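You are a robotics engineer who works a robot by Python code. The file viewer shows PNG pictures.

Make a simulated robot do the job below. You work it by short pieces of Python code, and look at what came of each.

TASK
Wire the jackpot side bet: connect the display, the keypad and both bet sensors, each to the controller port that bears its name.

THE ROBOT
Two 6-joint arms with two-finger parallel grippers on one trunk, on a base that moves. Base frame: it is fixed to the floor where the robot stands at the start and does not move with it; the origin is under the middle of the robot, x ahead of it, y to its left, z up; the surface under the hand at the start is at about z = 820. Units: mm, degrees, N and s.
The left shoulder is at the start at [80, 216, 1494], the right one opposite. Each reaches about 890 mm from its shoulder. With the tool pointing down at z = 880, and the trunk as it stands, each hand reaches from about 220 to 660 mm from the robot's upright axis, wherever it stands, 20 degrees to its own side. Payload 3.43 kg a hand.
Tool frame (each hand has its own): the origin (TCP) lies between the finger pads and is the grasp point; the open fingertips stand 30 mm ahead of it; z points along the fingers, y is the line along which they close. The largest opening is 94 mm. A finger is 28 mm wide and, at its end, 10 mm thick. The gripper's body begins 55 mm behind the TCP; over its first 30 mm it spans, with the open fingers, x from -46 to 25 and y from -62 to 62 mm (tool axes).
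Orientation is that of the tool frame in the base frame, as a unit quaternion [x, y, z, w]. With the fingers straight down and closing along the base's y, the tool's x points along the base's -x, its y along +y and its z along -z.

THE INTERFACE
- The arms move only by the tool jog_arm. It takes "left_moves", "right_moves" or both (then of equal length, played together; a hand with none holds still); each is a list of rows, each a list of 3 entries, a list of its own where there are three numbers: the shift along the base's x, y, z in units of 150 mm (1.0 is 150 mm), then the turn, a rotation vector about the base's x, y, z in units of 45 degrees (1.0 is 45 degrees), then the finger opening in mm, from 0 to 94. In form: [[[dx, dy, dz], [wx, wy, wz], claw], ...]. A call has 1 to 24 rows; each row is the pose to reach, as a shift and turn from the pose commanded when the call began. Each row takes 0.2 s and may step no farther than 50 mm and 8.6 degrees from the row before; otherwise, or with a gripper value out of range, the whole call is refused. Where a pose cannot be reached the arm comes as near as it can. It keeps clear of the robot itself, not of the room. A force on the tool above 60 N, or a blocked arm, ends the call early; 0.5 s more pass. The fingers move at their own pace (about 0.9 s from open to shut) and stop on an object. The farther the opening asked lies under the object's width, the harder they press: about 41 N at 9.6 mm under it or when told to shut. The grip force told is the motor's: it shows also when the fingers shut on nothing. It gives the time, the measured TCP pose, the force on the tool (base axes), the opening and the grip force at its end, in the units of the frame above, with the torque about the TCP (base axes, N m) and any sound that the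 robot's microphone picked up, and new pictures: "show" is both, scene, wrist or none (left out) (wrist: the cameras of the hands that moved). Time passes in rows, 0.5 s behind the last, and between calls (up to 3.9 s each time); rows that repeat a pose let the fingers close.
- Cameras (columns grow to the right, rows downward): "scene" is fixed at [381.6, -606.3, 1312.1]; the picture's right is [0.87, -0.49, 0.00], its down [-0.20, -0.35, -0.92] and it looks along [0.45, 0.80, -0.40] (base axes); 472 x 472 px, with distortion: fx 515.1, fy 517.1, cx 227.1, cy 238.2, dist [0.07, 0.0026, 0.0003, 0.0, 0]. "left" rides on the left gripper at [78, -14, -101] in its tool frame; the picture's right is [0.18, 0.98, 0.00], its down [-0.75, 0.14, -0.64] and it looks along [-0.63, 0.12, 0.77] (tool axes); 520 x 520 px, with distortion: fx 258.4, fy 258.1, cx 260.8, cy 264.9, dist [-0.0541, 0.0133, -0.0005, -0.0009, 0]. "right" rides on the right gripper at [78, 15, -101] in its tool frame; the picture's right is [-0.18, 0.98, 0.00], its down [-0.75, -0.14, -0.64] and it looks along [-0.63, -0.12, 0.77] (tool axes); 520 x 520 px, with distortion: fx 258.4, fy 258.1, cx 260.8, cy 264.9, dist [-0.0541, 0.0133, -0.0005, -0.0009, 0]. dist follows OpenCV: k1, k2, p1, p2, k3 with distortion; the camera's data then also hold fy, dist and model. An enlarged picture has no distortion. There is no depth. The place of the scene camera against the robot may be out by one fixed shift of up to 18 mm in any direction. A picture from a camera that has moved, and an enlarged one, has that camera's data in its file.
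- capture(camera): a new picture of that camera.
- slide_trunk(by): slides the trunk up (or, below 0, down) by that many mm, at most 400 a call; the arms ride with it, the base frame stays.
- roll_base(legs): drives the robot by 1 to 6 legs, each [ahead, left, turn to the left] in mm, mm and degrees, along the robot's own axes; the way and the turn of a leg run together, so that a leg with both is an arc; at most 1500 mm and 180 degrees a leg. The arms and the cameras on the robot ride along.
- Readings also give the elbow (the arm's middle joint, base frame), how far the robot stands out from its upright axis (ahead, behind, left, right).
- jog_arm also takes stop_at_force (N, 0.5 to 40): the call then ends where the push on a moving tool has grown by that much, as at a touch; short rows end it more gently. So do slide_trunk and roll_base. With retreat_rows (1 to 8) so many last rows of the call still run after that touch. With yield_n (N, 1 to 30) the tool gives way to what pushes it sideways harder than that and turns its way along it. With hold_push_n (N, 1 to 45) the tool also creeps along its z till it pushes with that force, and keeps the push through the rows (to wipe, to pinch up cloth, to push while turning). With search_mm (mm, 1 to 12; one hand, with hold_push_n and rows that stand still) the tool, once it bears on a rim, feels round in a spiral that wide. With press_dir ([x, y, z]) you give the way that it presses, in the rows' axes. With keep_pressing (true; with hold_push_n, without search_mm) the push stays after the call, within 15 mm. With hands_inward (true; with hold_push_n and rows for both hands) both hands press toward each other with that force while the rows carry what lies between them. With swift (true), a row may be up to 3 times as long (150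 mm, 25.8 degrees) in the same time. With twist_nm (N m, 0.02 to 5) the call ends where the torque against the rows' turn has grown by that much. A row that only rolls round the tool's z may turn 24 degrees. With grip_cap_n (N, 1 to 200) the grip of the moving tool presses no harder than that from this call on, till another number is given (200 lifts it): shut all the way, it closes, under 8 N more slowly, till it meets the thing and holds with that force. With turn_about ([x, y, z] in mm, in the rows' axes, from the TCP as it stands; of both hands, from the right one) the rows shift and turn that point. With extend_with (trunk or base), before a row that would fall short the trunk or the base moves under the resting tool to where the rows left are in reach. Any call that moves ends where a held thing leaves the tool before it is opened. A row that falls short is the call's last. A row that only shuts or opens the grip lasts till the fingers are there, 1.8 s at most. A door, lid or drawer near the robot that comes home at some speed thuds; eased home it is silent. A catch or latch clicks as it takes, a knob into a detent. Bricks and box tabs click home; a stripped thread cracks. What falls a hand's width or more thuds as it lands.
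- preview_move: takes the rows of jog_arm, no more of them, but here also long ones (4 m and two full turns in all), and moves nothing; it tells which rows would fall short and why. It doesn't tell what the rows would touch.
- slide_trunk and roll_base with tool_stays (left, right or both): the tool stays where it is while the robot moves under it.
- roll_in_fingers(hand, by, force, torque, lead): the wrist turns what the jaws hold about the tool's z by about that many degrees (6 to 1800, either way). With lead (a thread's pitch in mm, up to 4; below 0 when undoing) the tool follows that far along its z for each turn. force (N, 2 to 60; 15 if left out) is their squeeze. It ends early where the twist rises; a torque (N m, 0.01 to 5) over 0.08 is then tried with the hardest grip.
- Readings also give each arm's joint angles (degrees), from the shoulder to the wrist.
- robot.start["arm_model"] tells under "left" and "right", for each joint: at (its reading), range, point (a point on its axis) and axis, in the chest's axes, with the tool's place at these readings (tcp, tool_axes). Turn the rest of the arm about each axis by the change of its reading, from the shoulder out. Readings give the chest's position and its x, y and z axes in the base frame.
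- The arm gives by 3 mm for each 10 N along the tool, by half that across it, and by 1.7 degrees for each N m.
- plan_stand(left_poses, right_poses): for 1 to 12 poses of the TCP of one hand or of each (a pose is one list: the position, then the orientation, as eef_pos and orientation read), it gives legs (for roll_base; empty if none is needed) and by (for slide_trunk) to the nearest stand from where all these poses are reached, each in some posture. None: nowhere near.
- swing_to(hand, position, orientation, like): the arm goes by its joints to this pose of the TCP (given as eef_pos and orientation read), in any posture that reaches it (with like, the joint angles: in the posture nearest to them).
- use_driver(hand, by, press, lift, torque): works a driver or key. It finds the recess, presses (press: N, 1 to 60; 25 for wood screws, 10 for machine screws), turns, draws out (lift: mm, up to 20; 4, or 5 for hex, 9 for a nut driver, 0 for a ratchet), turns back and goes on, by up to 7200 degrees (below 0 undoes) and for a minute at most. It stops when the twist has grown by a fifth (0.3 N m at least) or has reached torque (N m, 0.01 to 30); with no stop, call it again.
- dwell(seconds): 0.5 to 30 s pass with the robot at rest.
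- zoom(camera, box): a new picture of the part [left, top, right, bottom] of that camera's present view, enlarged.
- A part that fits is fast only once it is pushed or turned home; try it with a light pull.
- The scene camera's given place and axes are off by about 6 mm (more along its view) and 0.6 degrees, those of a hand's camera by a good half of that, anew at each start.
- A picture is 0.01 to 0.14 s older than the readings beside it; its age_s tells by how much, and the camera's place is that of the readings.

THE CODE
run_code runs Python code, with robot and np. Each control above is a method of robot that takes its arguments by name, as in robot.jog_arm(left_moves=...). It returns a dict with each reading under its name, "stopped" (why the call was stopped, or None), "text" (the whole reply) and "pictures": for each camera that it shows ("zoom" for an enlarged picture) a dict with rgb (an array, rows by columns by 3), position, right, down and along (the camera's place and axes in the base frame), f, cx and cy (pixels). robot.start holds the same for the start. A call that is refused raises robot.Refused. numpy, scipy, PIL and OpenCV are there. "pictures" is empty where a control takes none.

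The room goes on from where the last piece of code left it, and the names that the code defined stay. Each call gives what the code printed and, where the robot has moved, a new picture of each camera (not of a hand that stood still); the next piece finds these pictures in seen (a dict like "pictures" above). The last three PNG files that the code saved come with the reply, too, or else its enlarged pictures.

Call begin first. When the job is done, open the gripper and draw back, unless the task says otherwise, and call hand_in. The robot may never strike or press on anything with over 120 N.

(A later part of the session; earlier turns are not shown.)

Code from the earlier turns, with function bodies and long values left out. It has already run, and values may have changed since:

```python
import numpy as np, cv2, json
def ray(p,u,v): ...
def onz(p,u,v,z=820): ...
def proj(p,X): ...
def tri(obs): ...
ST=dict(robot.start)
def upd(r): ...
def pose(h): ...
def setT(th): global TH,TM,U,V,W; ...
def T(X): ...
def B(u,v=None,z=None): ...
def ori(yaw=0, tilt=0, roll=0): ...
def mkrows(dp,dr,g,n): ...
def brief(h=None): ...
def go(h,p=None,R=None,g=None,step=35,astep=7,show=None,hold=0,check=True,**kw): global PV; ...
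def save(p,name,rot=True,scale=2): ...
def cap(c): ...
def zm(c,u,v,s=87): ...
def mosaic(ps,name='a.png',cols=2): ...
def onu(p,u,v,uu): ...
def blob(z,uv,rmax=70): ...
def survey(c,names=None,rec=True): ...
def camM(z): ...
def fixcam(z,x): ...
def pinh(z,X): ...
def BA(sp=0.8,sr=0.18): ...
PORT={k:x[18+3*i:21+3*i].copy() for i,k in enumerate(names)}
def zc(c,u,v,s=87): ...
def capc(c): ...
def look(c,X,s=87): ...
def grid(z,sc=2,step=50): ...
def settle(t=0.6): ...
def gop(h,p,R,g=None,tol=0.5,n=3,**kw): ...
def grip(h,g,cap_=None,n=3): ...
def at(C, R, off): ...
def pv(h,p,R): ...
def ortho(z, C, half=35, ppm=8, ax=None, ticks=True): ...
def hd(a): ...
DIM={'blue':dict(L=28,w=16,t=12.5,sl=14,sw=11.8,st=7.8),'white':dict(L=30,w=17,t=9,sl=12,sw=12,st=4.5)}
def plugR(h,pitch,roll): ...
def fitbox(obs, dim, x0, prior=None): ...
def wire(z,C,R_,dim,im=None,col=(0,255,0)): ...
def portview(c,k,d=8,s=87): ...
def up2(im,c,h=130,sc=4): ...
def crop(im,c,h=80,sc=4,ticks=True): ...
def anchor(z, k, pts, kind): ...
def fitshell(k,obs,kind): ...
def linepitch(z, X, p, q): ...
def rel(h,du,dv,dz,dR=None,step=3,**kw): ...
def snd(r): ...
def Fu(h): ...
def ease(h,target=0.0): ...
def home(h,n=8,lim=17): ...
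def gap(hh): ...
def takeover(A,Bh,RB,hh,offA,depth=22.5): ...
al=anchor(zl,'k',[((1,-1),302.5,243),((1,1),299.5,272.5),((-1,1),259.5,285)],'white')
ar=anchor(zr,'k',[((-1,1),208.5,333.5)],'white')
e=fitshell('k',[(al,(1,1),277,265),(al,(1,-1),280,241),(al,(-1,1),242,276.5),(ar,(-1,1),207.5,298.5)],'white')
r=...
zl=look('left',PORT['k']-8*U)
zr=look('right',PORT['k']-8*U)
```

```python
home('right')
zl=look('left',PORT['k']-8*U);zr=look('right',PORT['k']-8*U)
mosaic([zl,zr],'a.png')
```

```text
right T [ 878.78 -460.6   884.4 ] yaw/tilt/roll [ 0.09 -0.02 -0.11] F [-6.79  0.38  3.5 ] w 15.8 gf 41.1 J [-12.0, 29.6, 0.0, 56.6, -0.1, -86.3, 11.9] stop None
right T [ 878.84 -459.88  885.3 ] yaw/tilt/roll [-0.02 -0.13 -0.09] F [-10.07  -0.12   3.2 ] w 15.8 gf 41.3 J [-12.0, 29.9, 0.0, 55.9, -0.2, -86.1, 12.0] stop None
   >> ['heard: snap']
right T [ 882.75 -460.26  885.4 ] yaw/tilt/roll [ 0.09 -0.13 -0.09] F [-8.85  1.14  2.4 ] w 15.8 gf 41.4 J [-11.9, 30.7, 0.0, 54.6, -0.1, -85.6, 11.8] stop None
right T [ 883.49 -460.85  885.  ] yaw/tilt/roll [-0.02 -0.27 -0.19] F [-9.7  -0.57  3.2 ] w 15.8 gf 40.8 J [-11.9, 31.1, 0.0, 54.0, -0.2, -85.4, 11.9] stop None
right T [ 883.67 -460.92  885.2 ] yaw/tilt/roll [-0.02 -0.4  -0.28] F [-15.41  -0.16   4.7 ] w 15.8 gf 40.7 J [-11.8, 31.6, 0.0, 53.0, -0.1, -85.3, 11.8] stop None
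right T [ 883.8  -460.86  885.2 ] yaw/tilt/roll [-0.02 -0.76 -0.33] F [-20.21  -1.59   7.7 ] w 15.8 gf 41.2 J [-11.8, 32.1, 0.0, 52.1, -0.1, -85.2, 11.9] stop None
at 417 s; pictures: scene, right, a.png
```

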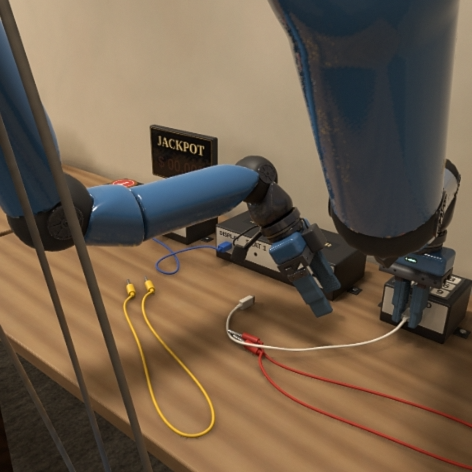

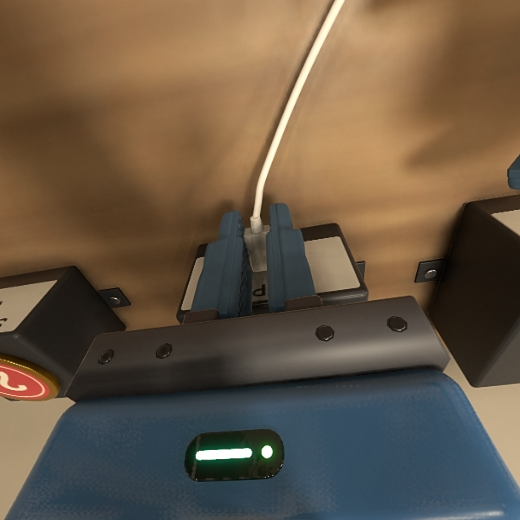

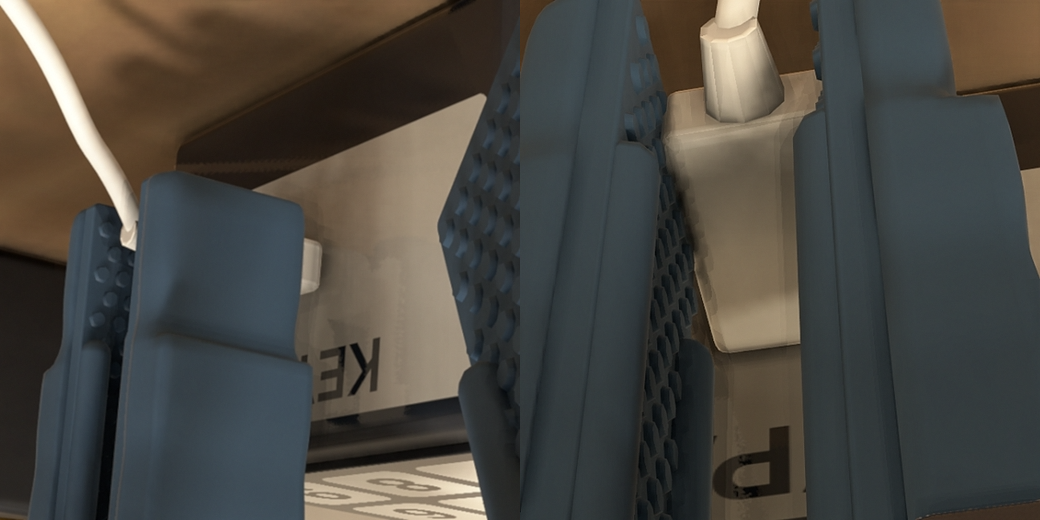

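```python
ease('right',3.0)
grip('right',28,n=4)
rel('right',0,0,30,step=8);rel('right',-20,0,45,step=15)
zl=look('left',PORT['k']-14*U)
go('left',B(790,-280,960),ori(-50,25,0));go('left',B(740,0,990),ori(0,15,0))
go('right',B(800,-300,940),ori(-10));
go('right',B(790,-215,915),ori(-60),g=40);settle();brief()
z0=look('right',B(790,-195,829),130)
mosaic([zl,z0],'a.png',2)
```

```text
right T [ 883.71 -460.83  885.1 ] yaw/tilt/roll [-0.02 -0.51 -0.26] F [-16.19  -0.83   4.7 ] w 15.8 gf 41.1 J [-11.8, 31.6, 0.0, 53.1, -0.1, -85.4, 11.9] stop None
right T [ 883.58 -460.89  885.  ] yaw/tilt/roll [-0.02 -0.27 -0.19] F [-9.35  0.37  3.2 ] w 15.8 gf 40.9 J [-11.9, 31.1, 0.0, 53.9, -0.2, -85.4, 11.9] stop None
right T [ 883.45 -460.94  884.9 ] yaw/tilt/roll [-0.02 -0.04 -0.23] F [-6.2   1.12  1.5 ] w 15.8 gf 41.0 J [-11.9, 30.8, 0.0, 54.6, -0.1, -85.5, 11.9] stop None
right T [ 883.42 -461.04  884.8 ] yaw/tilt/roll [-0.02  0.11 -0.02] F [-2.92  1.61  0.3 ] w 15.8 gf 41.1 J [-11.8, 30.4, 0.0, 55.3, -0.1, -85.6, 11.8] stop None
right T [ 883.23 -460.97  884.6 ] yaw/tilt/roll [-0.02  0.43 -0.19] F [2.68 0.61 0.  ] w 15.8 gf 41.1 J [-12.0, 30.0, 0.0, 56.1, -0.3, -85.6, 12.0] stop None
left T [740.04   0.79 991.9 ] yaw/tilt/roll [-0.   15.13 -0.26] F [ 0.18 -0.39  1.1 ] w 69.9 gf 0.1 J [23.4, 1.8, 0.0, 114.4, 6.4, -102.3, -21.3] stop None
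right T [ 792.86 -216.43  917.1 ] yaw/tilt/roll [-59.92   0.04  -0.11] F [-1.46  0.96 -0.2 ] w 39.6 gf 0.1 J [-39.6, 34.9, 0.0, 53.4, -0.1, -88.5, 99.5] stop None
at 436 s; pictures: scene, right, left, a.png
```

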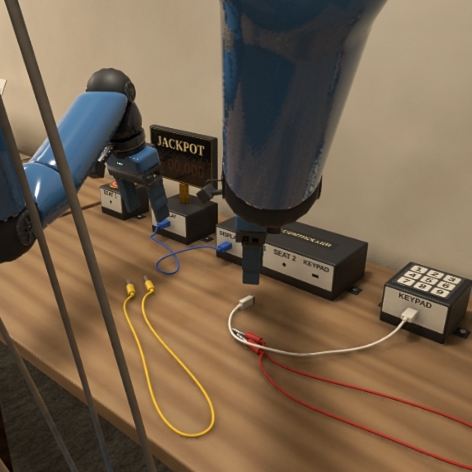

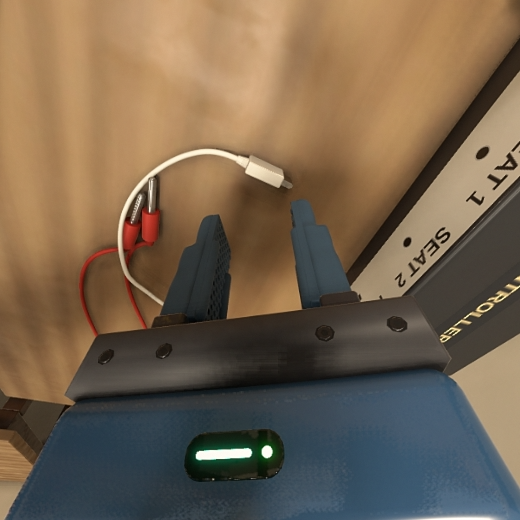

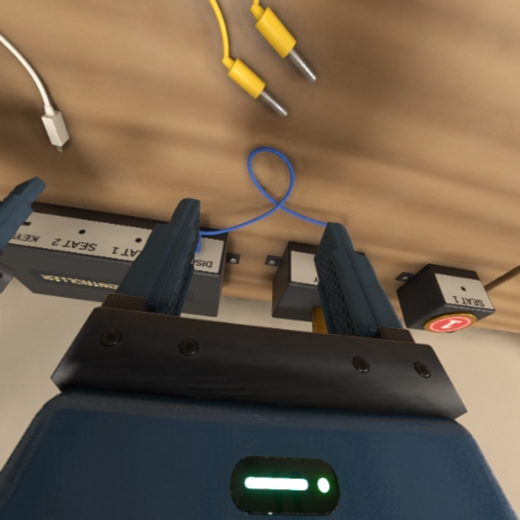

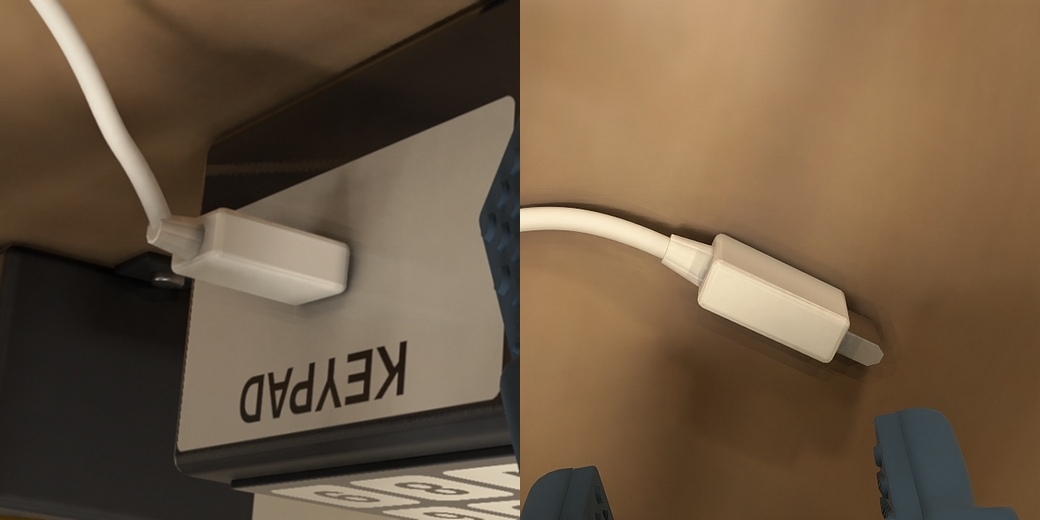

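```python
DIM['white'].update(w=16,t=9)
ob=[(z0,(-1,1,-1),194,262),(z0,(-1,1,1),177,302),(z0,(1,1,-1),331,323),(z0,(1,1,1),310,364),(z0,(-1,-1,-1),197,233),(z0,(1,-1,-1),324,291)]
x,f=fitbox(ob,DIM['white'],np.array([790,-195,829,0,0,90.]),prior=np.array([0,0,3,0,1,0.1]));print(x,f)
Cb=B(x[:3]);h=x[3];Rg=ori(h,0,x[5]-90)
grip('right',24,n=4)
go('right',at(Cb+20*hd(h)[0],Rg,[0,0,55]),Rg);settle();brief('right')
z0=look('right',Cb,130)
mosaic([z0,wire(z0,Cb,plugR(*x[3:]),DIM['white'])],'a.png')
```

```text
[ 790.89 -201.14  829.41   -4.99    0.18   90.79] [ 1.73 -0.49  0.9   2.43 -2.29 -0.81 -1.98 -2.1   1.78  0.2  -0.24  0.29  0.   -0.    1.24 -0.    0.18  0.08]
right T [ 810.62 -203.59  883.6 ] yaw/tilt/roll [-4.9  -0.35  0.86] F [-0.29 -0.21  0.3 ] w 23.7 gf 0.1 J [-39.1, 43.9, 0.0, 30.5, 0.8, -74.1, 43.8] stop None
at 440 s; pictures: scene, right, a.png
```

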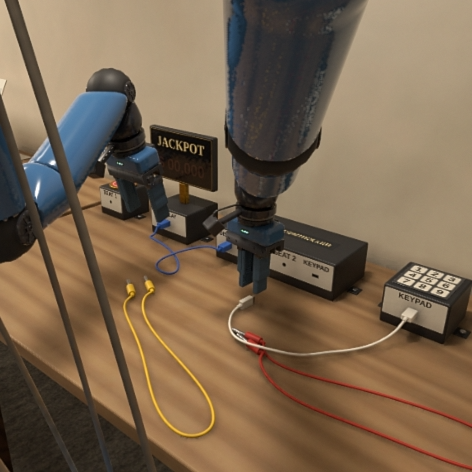

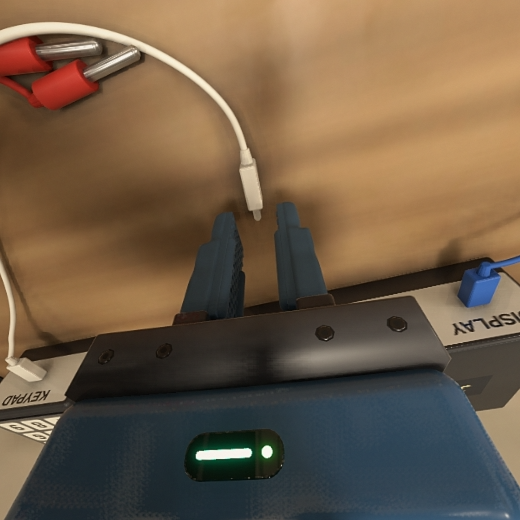

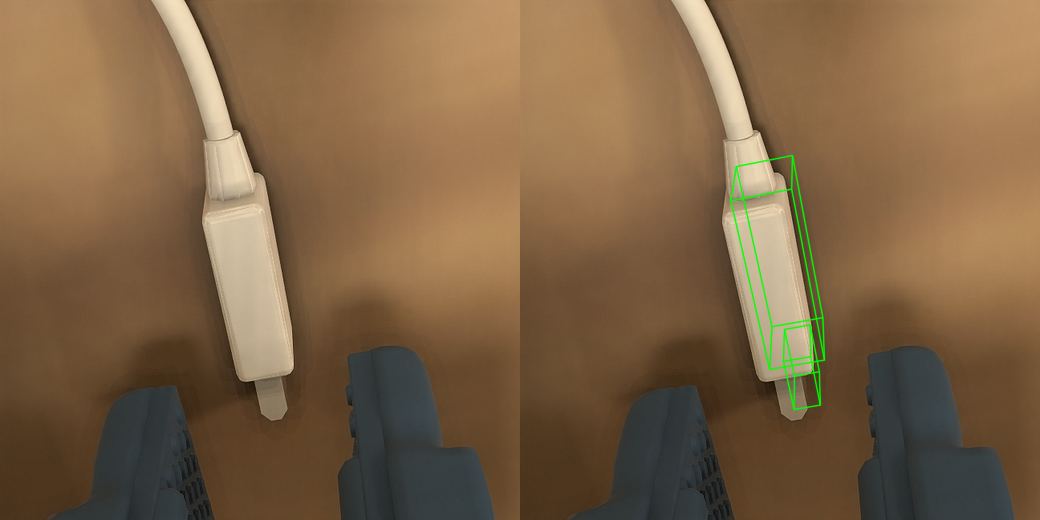

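```python
ob=[(z0,(-1,1,-1),268,207),(z0,(-1,1,1),203,219),(z0,(1,1,-1),295,375),(z0,(1,1,1),239,383),(z0,(-1,-1,-1),264,173)]
x,f=fitbox(ob,DIM['white'],np.array([791,-201,829.2,-5,0,90.]),prior=np.array([0,0,3,0,1,0.5]));print(x,f)
r=upd(robot.roll_base(legs=[[0,90,0]],tool_stays='right'));settle();brief();print(T(ST['chest position']))
Cb=B(x[:3]);h=x[3];Rg=ori(h)
go('right',at(Cb+20*hd(h)[0],Rg,[0,0,45]),Rg);settle()
z0=look('right',Cb,130)
go('right',at(Cb+20*hd(h)[0],Rg,[0,0,27.5]),Rg,step=6);settle();brief('right')
z1=look('right',Cb,130)
mosaic([wire(z0,Cb,plugR(h,0,90),DIM['white']),wire(z1,Cb,plugR(h,0,90),DIM['white'])],'a.png')
```

```text
[ 792.88 -203.07  829.85   -6.45    0.07   89.85] [-3.79  1.46  4.03 -0.82 -2.36 -1.58  2.2  -1.59 -0.1   1.79  0.   -0.    1.96 -0.    0.07 -0.08]
left T [739.2   88.43 991.9 ] yaw/tilt/roll [-0.   15.13 -0.26] F [ 0.03  0.09 -0.1 ] w 69.9 gf 0.0 J [23.4, 1.8, 0.0, 114.4, 6.4, -102.3, -21.3] stop None
right T [ 810.77 -205.78  882.3 ] yaw/tilt/roll [-4.9  -0.35  0.86] F [ 0.62 -0.34 -0.3 ] w 23.7 gf 0.0 J [-31.5, 28.9, 0.0, 57.4, 0.8, -86.1, 36.3] stop None
[ 285.41 -264.34 1443.5 ]
right T [ 813.86 -206.07  857.5 ] yaw/tilt/roll [-6.41 -0.33  0.16] F [ 0.25 -0.2  -0.2 ] w 23.7 gf 0.0 J [-31.3, 31.2, 0.0, 49.0, 0.2, -80.3, 37.6] stop None
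at 446 s; pictures: scene, right, left, a.png
```

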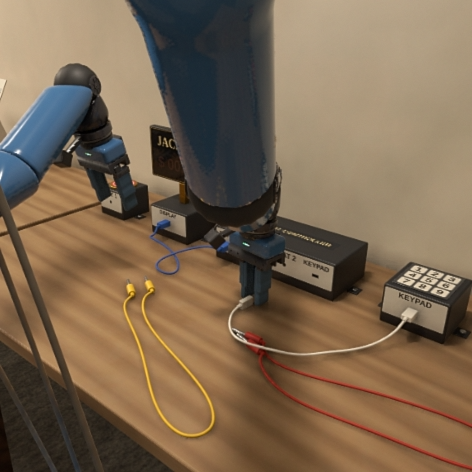

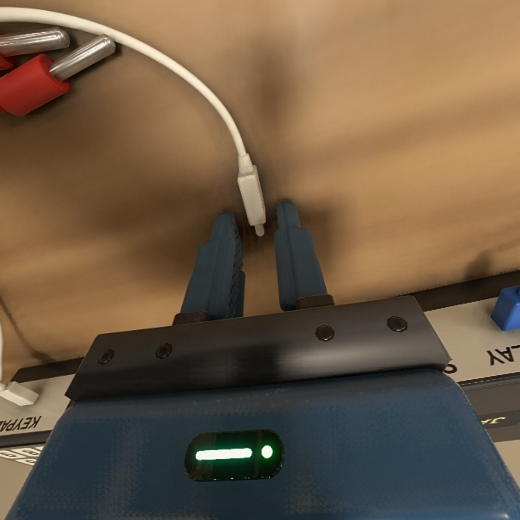

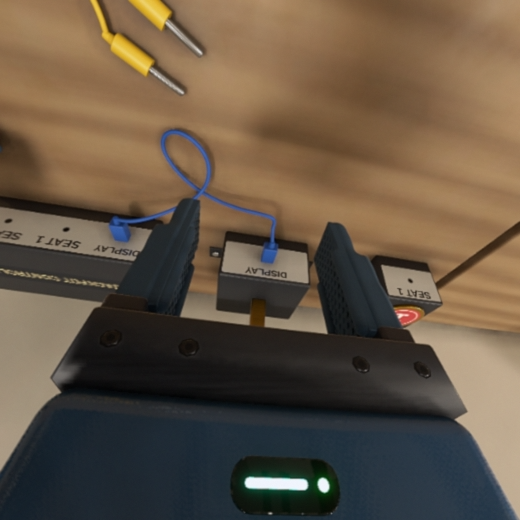

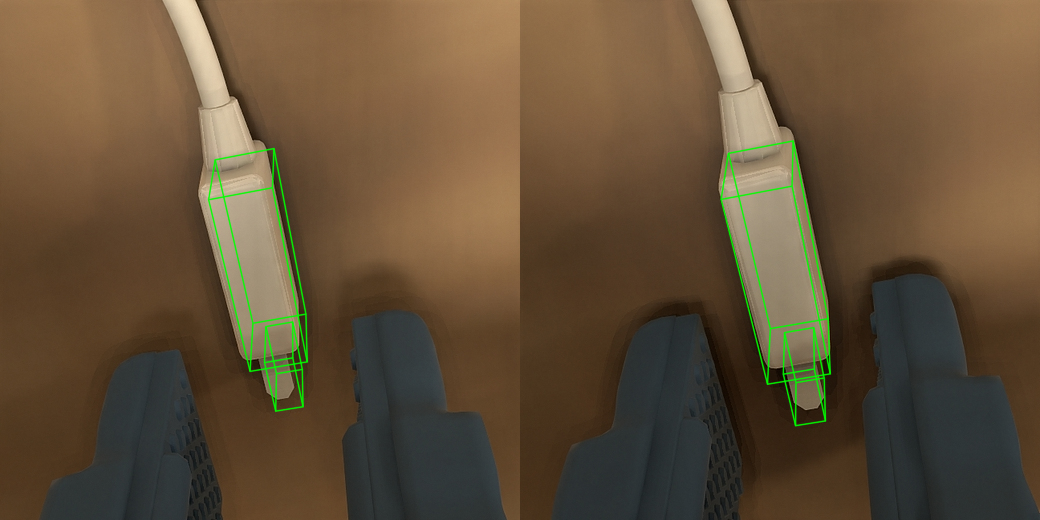

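```python
go('right',pose('right')[0]-2.5*hd(h)[0]-[0,0,0.5],check=False);settle()
grip('right',0,25,n=7);brief('right')
go('right',pose('right')[0]+B(-10,0,60),step=15)
HP=B(750,-265,935);hh=0
RA=ori(0,0,45);RB=ori(0,0,-45)
go('right',at(HP,RA,[20,0,28]),RA,step=20);settle()
grip('left',36,n=5)
go('left',at(HP-11*U,RB,[0,0,22+55]),RB);settle();brief()
zl=look('left',HP,130);zr=look('right',HP,130)
pr,Rr_=pose('right');Cp=pr+Rr_.apply([20.5,0,28])
mosaic([wire(zl,Cp,plugR(0,0,-45),DIM['white']),wire(zr,Cp,plugR(0,0,-45),DIM['white'])],'a.png')
```

```text
right T [ 811.77 -205.94  856.3 ] yaw/tilt/roll [-6.41 -0.07  0.35] F [-0.27  1.27  1.  ] w 8.4 gf 28.9 J [-31.3, 30.4, 0.0, 50.2, 0.3, -80.4, 37.6] stop None
left T [ 737.74 -208.93  988.1 ] yaw/tilt/roll [ -0.43   0.22 -45.19] F [-0.26 -0.12 -0.2 ] w 36.2 gf 0.0 J [-2.3, 3.3, 0.0, 102.2, 45.9, -99.3, 12.6] stop None
right T [ 771.62 -282.78  953.5 ] yaw/tilt/roll [-0.39 -0.02 44.75] F [-0.59 -0.74 -1.2 ] w 8.4 gf 28.2 J [-7.3, 8.3, 0.0, 90.0, 44.3, -90.5, 11.1] stop None
at 458 s; pictures: scene, right, left, a.png
```

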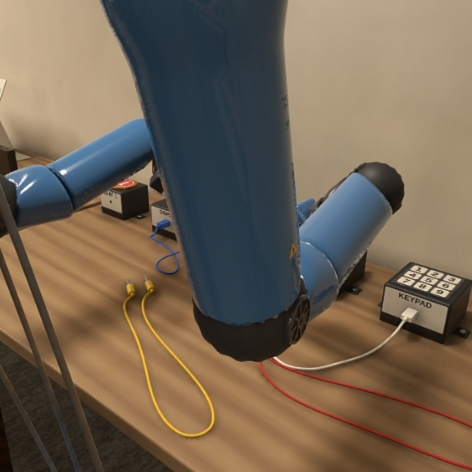

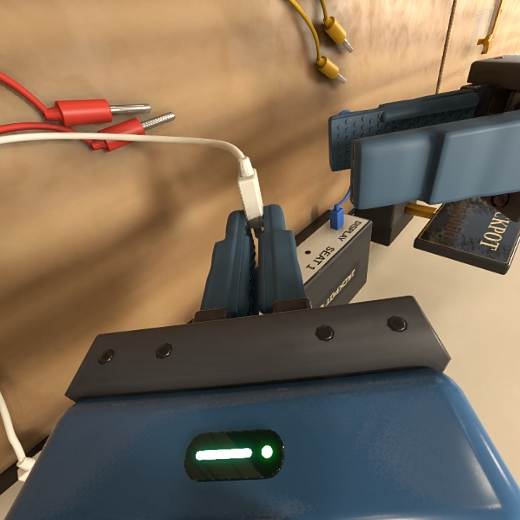

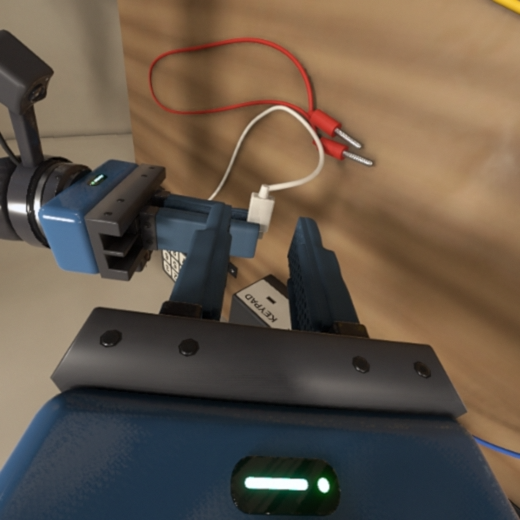

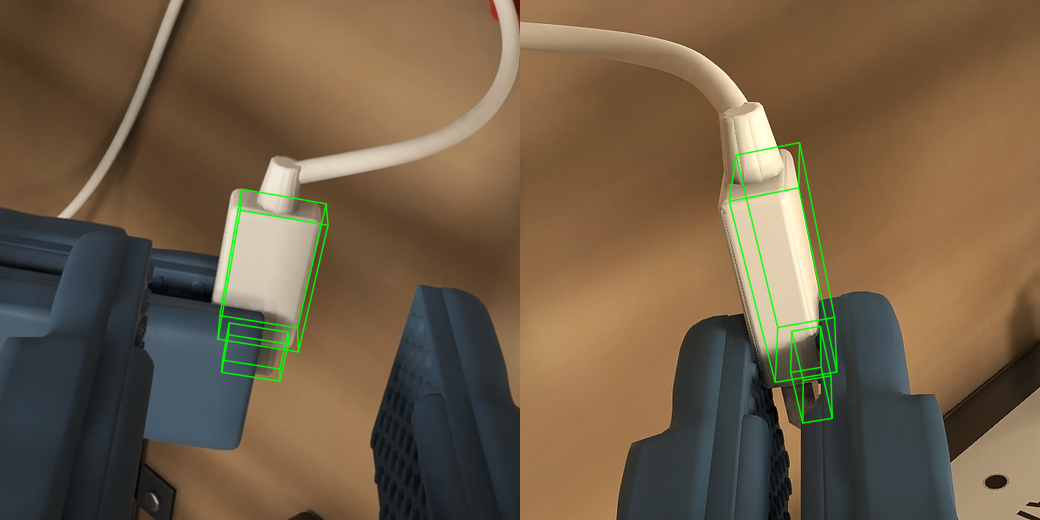

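```python
Cp=takeover('right','left',RB,0,[20,0,27.2])
zl=look('left',Cp,130)
mosaic([zl,wire(zl,Cp,plugR(0,0,-45),DIM['white'])],'a.png')
```

```text
gap 3.9601920798554424
left T [ 740.17 -247.9   951.8 ] yaw/tilt/roll [ -0.24  -0.04 -44.74] F [-0.19  0.92  0.4 ] w 36.2 gf 0.0 J [-8.3, 3.6, 0.0, 95.3, 44.2, -90.7, 12.0] stop None
right T [ 771.66 -282.68  953.5 ] yaw/tilt/roll [-0.39 -0.02 44.75] F [-0.13 -0.06 -0.5 ] w 8.4 gf 28.5 J [-7.3, 8.3, 0.0, 90.0, 44.3, -90.5, 11.1] stop None
gap 3.487195863095952 plug in B [-11.65   1.35  23.45]
at 463 s; pictures: scene, left, a.png
```

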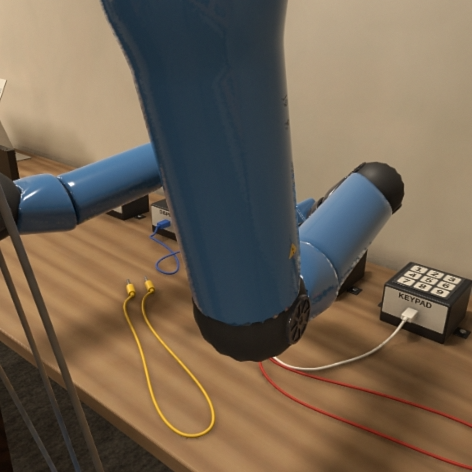

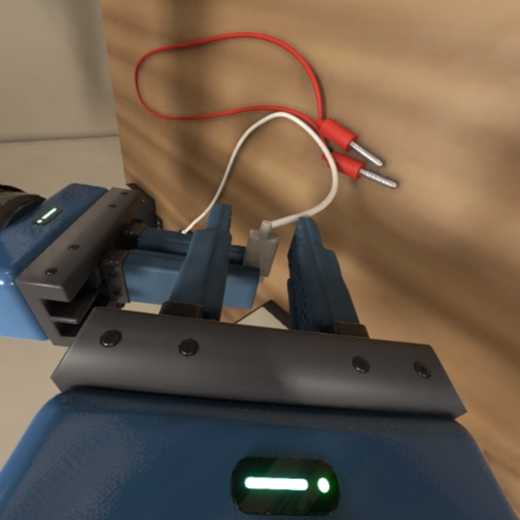

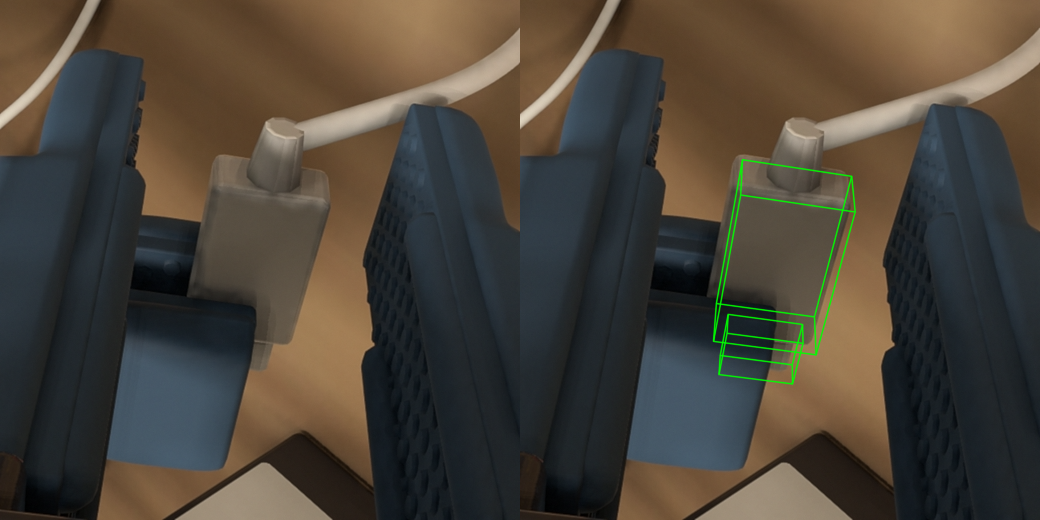

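```python
grip('left',0,200,n=7);brief()
grip('right',26,200,n=4)
pr,Rr_=pose('right')
go('right',pr-Rr_.apply([0,0,70])+5*U,step=12)
go('right',B(750,-440,990),ori(40,20,0),g=70)
r=upd(robot.roll_base(legs=[[0,-60,0]],tool_stays='left'));settle()
R0=ori(0);OFF=np.array([-11-13.65-9,0,23.5])
go('left',B(800,-270,930),R0,step=20)
go('left',at(PORT['ck']-25*U,R0,OFF),R0,step=15);settle()
pc=T(PORT['ck'])
go('right',B(790,pc[1]-160,940),ori(60,30,0));go('right',B(812,pc[1]-122,908),ori(70,35,0))
gop('left',at(PORT['ck']-5*U,R0,OFF),R0,n=0,step=6);settle();brief()
zl=look('left',PORT['ck']-5*U);zr=look('right',PORT['ck']-5*U)
mosaic([crop(zr,(260,260)),crop(zl,(280,280))],'a.png')
```

```text
left T [ 740.37 -247.65  951.2 ] yaw/tilt/roll [ -0.24  -0.04 -44.74] F [0.23 1.19 0.7 ] w 15.9 gf 41.0 J [-8.3, 3.6, 0.0, 95.2, 44.1, -90.7, 12.0] stop None
right T [ 771.74 -283.03  953.9 ] yaw/tilt/roll [-0.39 -0.02 44.75] F [ 0.14 -1.65  1.7 ] w 8.4 gf 28.4 J [-7.2, 8.3, 0.0, 90.0, 44.3, -90.6, 11.2] stop None
left T [ 867.44 -276.53  887.1 ] yaw/tilt/roll [-0.02  0.34 -0.06] F [-1.35  0.39  0.2 ] w 15.9 gf 41.0 J [-18.5, 30.3, 0.0, 55.8, 0.0, -85.9, 18.4] stop None
right T [ 812.44 -398.1   908.4 ] yaw/tilt/roll [70.14 34.64 -0.22] F [-0.11  0.57  0.9 ] w 70.3 gf 0.0 J [-4.4, 8.3, 0.0, 86.0, 31.7, -80.0, -67.5] stop None
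at 481 s; pictures: scene, right, left, a.png
```

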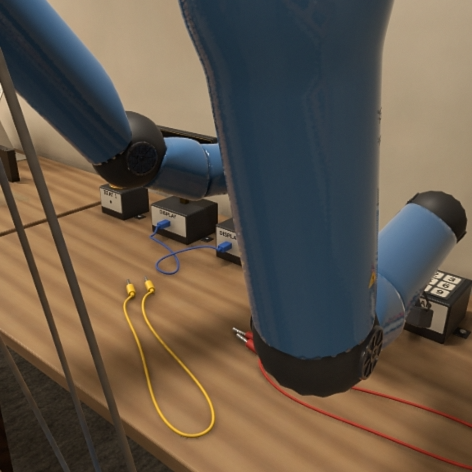

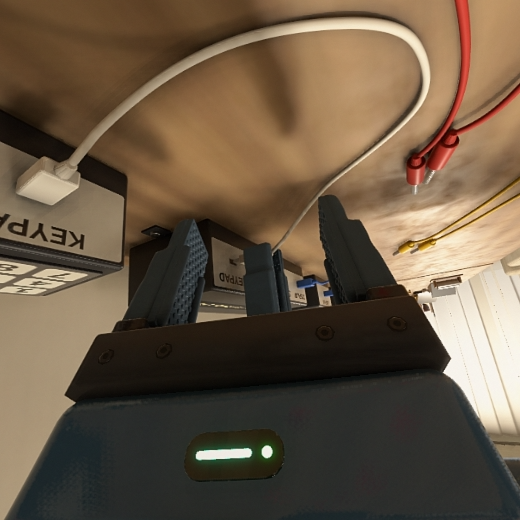

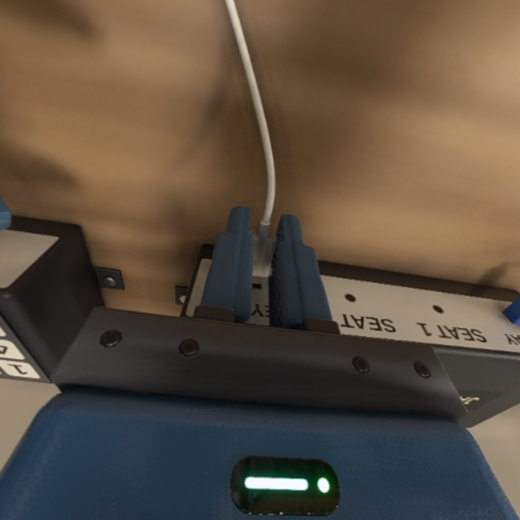

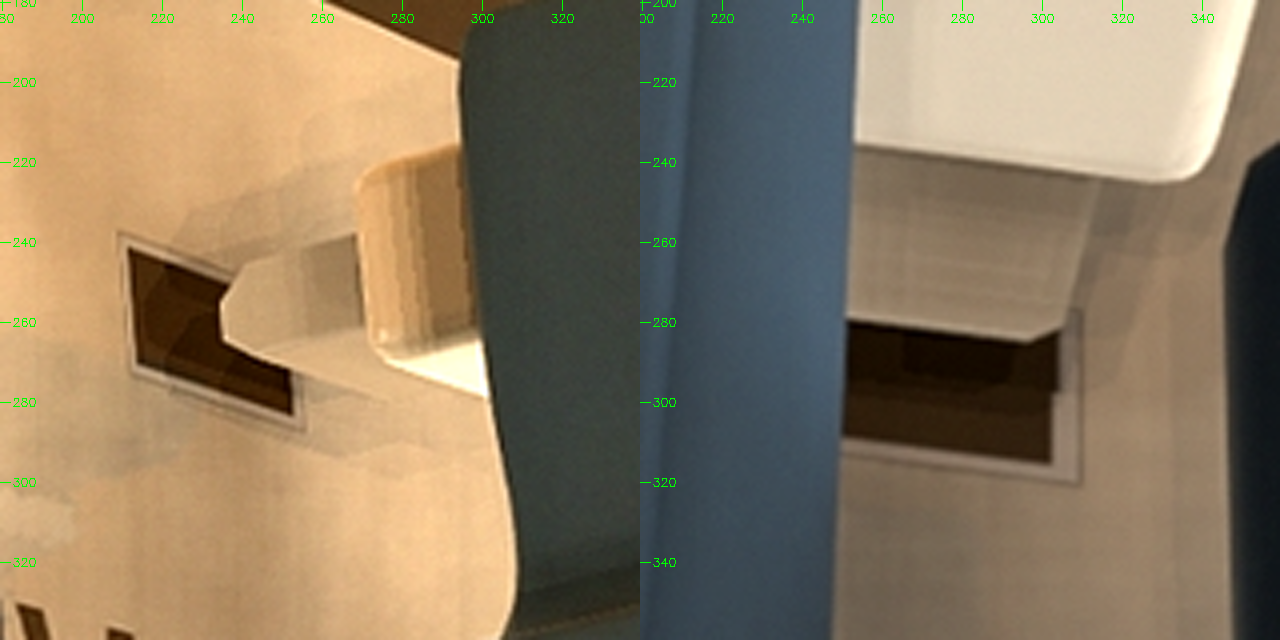

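```python
ar=anchor(zr,'ck',[((-1,-1),212,241.5),((-1,1),214,270),((1,1),252.5,283)],'white')
al=anchor(zl,'ck',[((1,1),303.3,315.5)],'white')
e=fitshell('ck',[(ar,(-1,1),244,268.5),(ar,(-1,-1),242,245),(ar,(1,1),277,280),(al,(1,1),305,281)],'white')
print(linepitch(ar,PORT['ck']+(e[1]-6)*V,(270,261),(244,268.5)),linepitch(ar,PORT['ck']+(e[1]-6)*V,(268,238),(242,245)))
rel('left',-e[0]-3.5,-e[1],-e[2]);brief('left')
zl=look('left',PORT['ck']-5*U);zr=look('right',PORT['ck']-5*U)
mosaic([crop(zr,(260,260)),crop(zl,(280,280))],'a.png')
```

```text
cam shift [-2.53 -1.27  1.39] res [-0.66 -0.64 -0.41  0.08  1.14  0.59]
cam shift [0.1  1.02 0.28] res [0.01 0.  ]
shell rel port [-6.19 -0.19  1.61] res [-0.91 -0.21 -0.82  0.2   1.25  0.56  0.18 -0.39]
0.9590757496132299 -0.37696548458298784
left T [ 870.54 -275.65  883.4 ] yaw/tilt/roll [-0.02  0.34 -0.06] F [-0.05  0.44  0.8 ] w 15.9 gf 40.9 J [-18.4, 31.1, 0.0, 54.2, 0.0, -84.9, 18.4] stop None
at 483 s; pictures: scene, a.png
```

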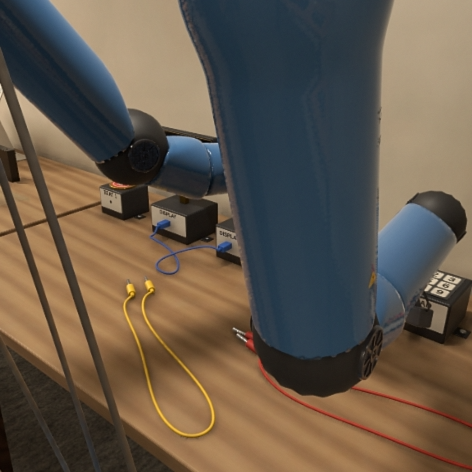

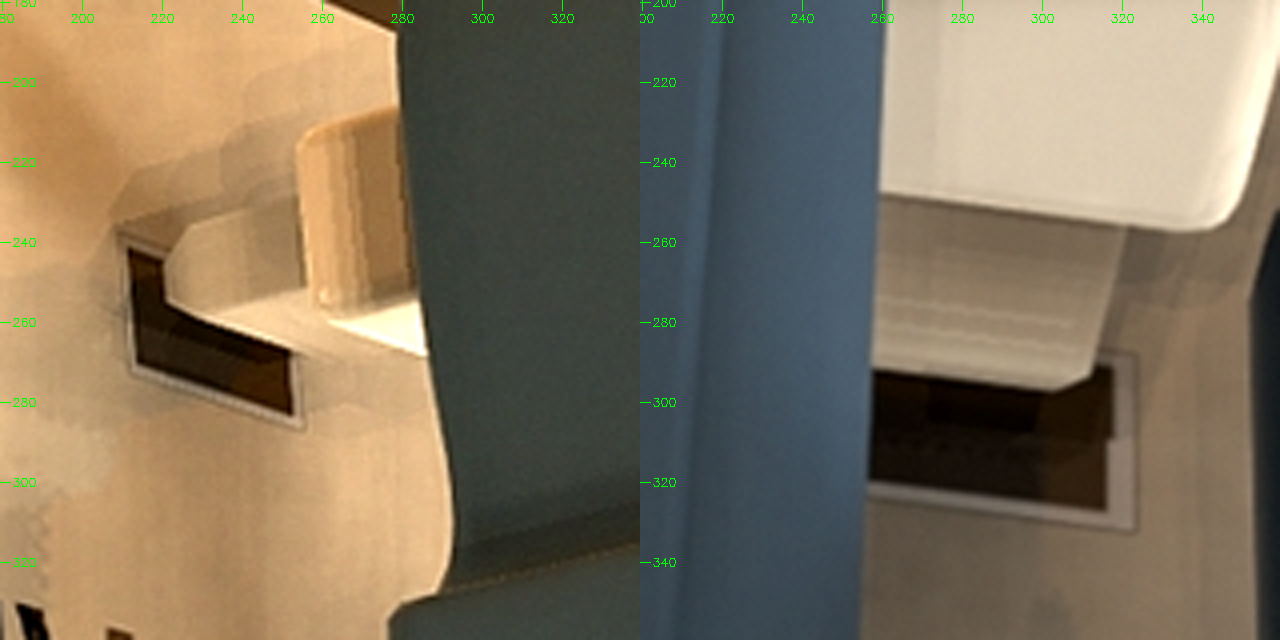

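```python
ar=anchor(zr,'ck',[((-1,-1),212,241.5),((-1,1),214,270),((1,1),252.5,283)],'white')
al=anchor(zl,'ck',[((1,1),316.7,327)],'white')
e=fitshell('ck',[(ar,(-1,1),230,259),(ar,(-1,-1),227,235.5),(ar,(1,1),263,271),(al,(1,1),312.5,293)],'white')
rel('left',0,-e[1],-e[2]);brief('left')
zl=look('left',PORT['ck']-5*U);zr=look('right',PORT['ck']-5*U)
mosaic([crop(zr,(260,260)),crop(zl,(280,280))],'a.png')
```

```text
cam shift [-2.55 -1.25  1.32] res [-0.65 -0.63 -0.41  0.08  1.13  0.59]
cam shift [-0.32 -0.48 -0.41] res [-0.   -0.01]
shell rel port [-3.37 -0.36 -0.93] res [-1.06 -0.53  0.11  0.07  1.37  0.01 -0.1   0.32]
left T [ 872.23 -277.13  885.9 ] yaw/tilt/roll [-0.02  0.34 -0.06] F [0.23 0.34 0.5 ] w 15.9 gf 40.9 J [-18.4, 31.1, 0.0, 54.3, 0.0, -85.1, 18.4] stop None
at 484 s; pictures: scene, a.png
```

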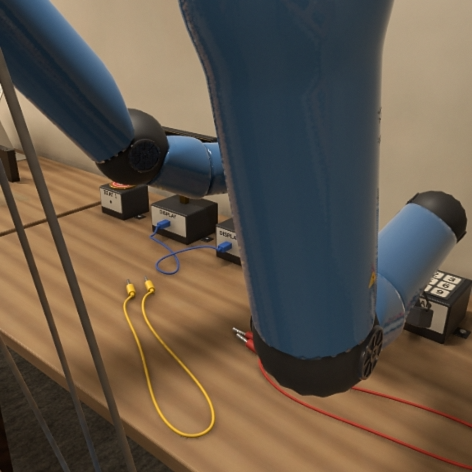

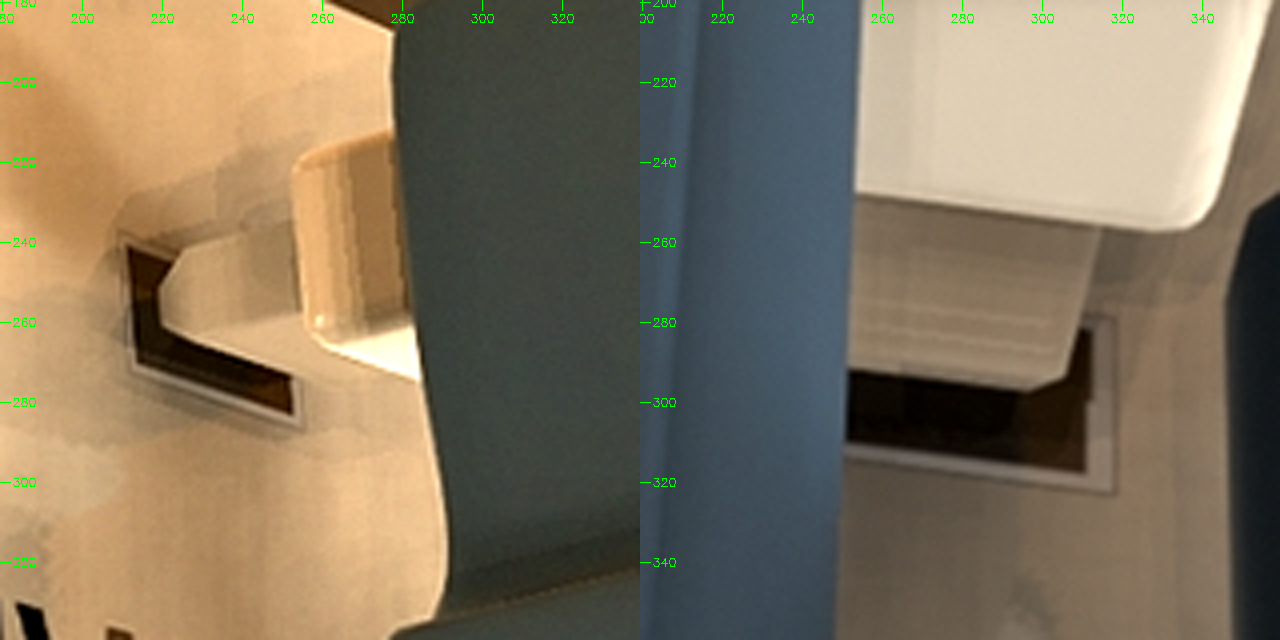

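```python
ar=anchor(zr,'ck',[((-1,-1),211.5,241),((-1,1),213.5,269.5),((1,1),252.5,283)],'white')
al=anchor(zl,'ck',[((1,1),311.2,317.5)],'white')
e=fitshell('ck',[(ar,(-1,1),228.5,265),(ar,(-1,-1),226,241.5),(ar,(1,1),262,277),(al,(1,1),305.5,293)],'white')
rel('left',0,-e[1],-e[2]*0.5)
for i in range(4):
    r=rel('left',1.7,0,0,step=0.4,stop_at_force=14);snd(r);brief('left')
    if Fu('left')<-9: break
zl=look('left',PORT['ck']-5*U);zr=look('right',PORT['ck']-5*U)
mosaic([crop(zr,(260,260)),crop(zl,(280,280))],'a.png')
```

```text
cam shift [-2.24 -0.67  1.2 ] res [-0.53 -0.53 -0.28  0.25  0.87  0.3 ]
cam shift [0.05 0.22 0.09] res [0. 0.]
shell rel port [-3.15 -0.49  0.3 ] res [-0.78 -0.43 -0.11  0.07  1.31 -0.06 -0.1   0.31]
left T [ 874.39 -275.91  884.3 ] yaw/tilt/roll [-0.15  0.32 -0.17] F [ 0.26 -0.74  0.4 ] w 15.9 gf 41.3 J [-18.3, 31.4, 0.0, 53.9, 0.0, -85.0, 18.3] stop None
left T [ 873.49 -275.47  885.6 ] yaw/tilt/roll [-0.15  0.45 -0.08] F [-0.64 -0.3   1.5 ] w 15.9 gf 41.2 J [-18.2, 31.6, 0.0, 53.4, 0.0, -84.7, 18.2] stop None
left T [ 875.18 -275.77  885.2 ] yaw/tilt/roll [-0.15  0.32 -0.17] F [-2.98 -0.28  0.4 ] w 15.9 gf 40.9 J [-18.2, 32.1, 0.0, 52.5, 0.0, -84.4, 18.2] stop None
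left T [ 875.27 -276.12  884.6 ] yaw/tilt/roll [-0.15  0.09 -0.13] F [-5.45 -1.18  1.1 ] w 15.9 gf 40.7 J [-18.1, 32.4, 0.0, 52.0, 0.2, -84.3, 17.9] stop None
at 492 s; pictures: scene, left, a.png
```

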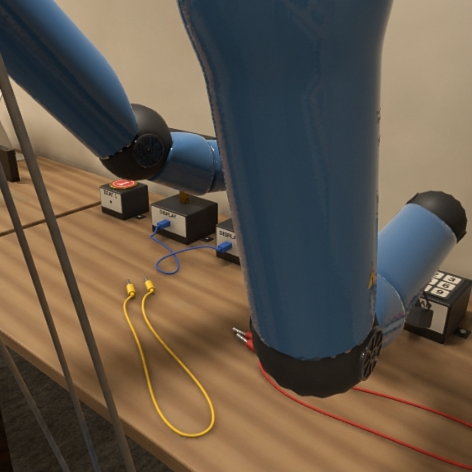

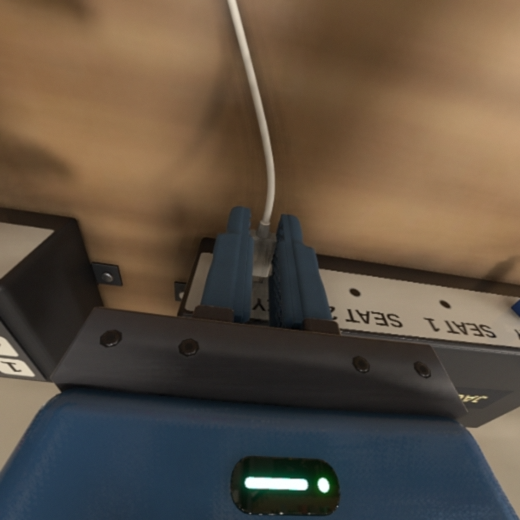

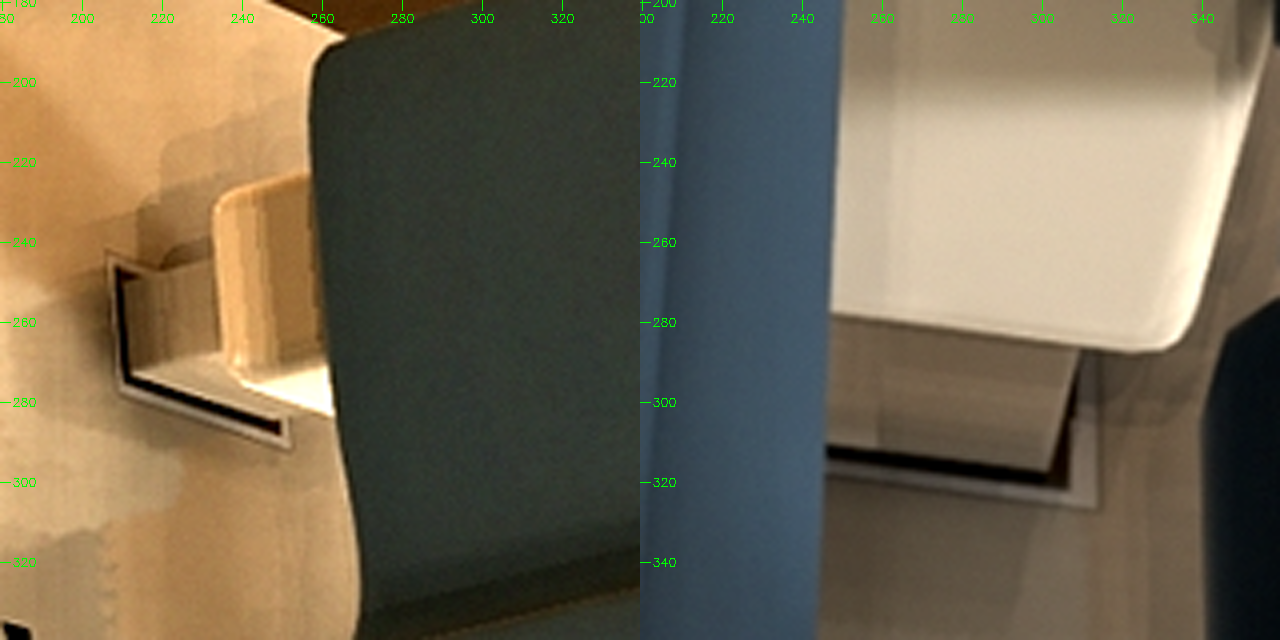

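```python
home('left')
zr0=look('right',PORT['ck']-8*U)
ease('left',3.0)
grip('left',28,n=4)
rel('left',0,0,30,step=8);rel('left',-20,0,45,step=15)
zr=look('right',PORT['ck']-14*U)
go('left',B(740,-20,990),ori(0,15,0),g=70)
go('right',B(790,-400,970),ori(60,25,0));go('right',B(720,-300,930),ori(60,0,0));settle();brief()
p=capc('right');print(T(onz(p,260,180,828)))
z0=look('right',B(705,-265,828),200)
mosaic([zr0,zr,z0],'a.png',3)
```

```text
left T [ 877.73 -275.22  885.1 ] yaw/tilt/roll [-0.15 -0.02 -0.11] F [-7.81 -0.95  2.2 ] w 15.9 gf 41.1 J [-18.0, 32.9, 0.0, 51.1, 0.2, -84.1, 17.9] stop None
left T [ 877.82 -275.57  884.4 ] yaw/tilt/roll [-0.02 -0.27 -0.19] F [-11.11  -0.05   2.8 ] w 15.9 gf 40.9 J [-18.0, 33.3, 0.0, 50.3, 0.2, -83.9, 17.8] stop None
   >> ['heard: snap']
left T [ 881.54 -276.74  884.5 ] yaw/tilt/roll [-0.02 -0.    0.  ] F [-9.24  0.11  1.6 ] w 15.9 gf 41.0 J [-18.0, 34.0, 0.0, 49.2, 0.1, -83.3, 17.9] stop None
left T [ 880.99 -275.36  885.9 ] yaw/tilt/roll [-0.02 -0.23  0.04] F [-11.78  -0.44   2.2 ] w 15.9 gf 41.0 J [-17.9, 34.6, 0.0, 48.1, 0.2, -83.1, 17.8] stop None
left T [ 881.12 -275.3   886.  ] yaw/tilt/roll [-0.15 -0.49 -0.15] F [-15.35  -0.29   3.8 ] w 15.9 gf 41.0 J [-17.8, 35.1, 0.0, 47.1, 0.3, -82.9, 17.7] stop None
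left T [ 881.3  -275.37  886.2 ] yaw/tilt/roll [-0.02 -0.92  0.05] F [-22.74   0.2    5.  ] w 15.9 gf 41.4 J [-17.8, 35.7, 0.0, 45.9, 0.3, -82.7, 17.7] stop None
left T [ 881.21 -275.34  886.  ] yaw/tilt/roll [-0.15 -0.58 -0.01] F [-15.17  -1.53   3.3 ] w 15.9 gf 41.5 J [-17.8, 35.1, 0.0, 47.2, 0.2, -82.9, 17.7] stop None
left T [ 881.08 -275.4   885.9 ] yaw/tilt/roll [-0.02 -0.47 -0.03] F [-12.73   0.76   2.6 ] w 15.9 gf 40.6 J [-17.9, 34.7, 0.0, 47.8, 0.1, -83.0, 17.8] stop None
left T [ 880.99 -275.36  885.8 ] yaw/tilt/roll [-0.13 -0.13 -0.09] F [-8.19  0.05  1.9 ] w 15.9 gf 41.1 J [-17.9, 34.1, 0.0, 48.9, 0.1, -83.2, 17.9] stop None
left T [ 880.76 -275.39  885.6 ] yaw/tilt/roll [-0.02  0.34 -0.06] F [ 0.05 -0.44  0.9 ] w 15.9 gf 40.3 J [-18.0, 33.6, 0.0, 50.0, 0.0, -83.3, 18.0] stop None
left T [ 880.76 -275.39  885.6 ] yaw/tilt/roll [-0.02  0.34 -0.06] F [-0.89 -0.95 -0.7 ] w 15.9 gf 40.5 J [-18.0, 33.5, 0.0, 50.0, 0.0, -83.3, 18.0] stop None
left T [ 880.67 -275.35  885.6 ] yaw/tilt/roll [-0.02  0.34 -0.06] F [2.9  0.63 0.  ] w 15.9 gf 40.8 J [-18.0, 33.3, 0.0, 50.6, 0.0, -83.5, 18.0] stop None
left T [740.92 -20.75 989.8 ] yaw/tilt/roll [ 0.04 15.08  0.1 ] F [-0.39  0.68 -0.5 ] w 70.3 gf 0.1 J [15.0, -0.8, 0.0, 116.9, 3.8, -101.5, -13.7] stop None
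right T [ 722.47 -301.81  931.5 ] yaw/tilt/roll [59.88  0.53 -0.44] F [-0.14  0.48 -0.5 ] w 70.3 gf 0.1 J [-33.6, 11.7, 0.0, 92.3, -0.2, -103.4, -26.4] stop None
[ 722.92 -300.92  828.  ]
at 521 s; pictures: scene, right, left, a.png
```

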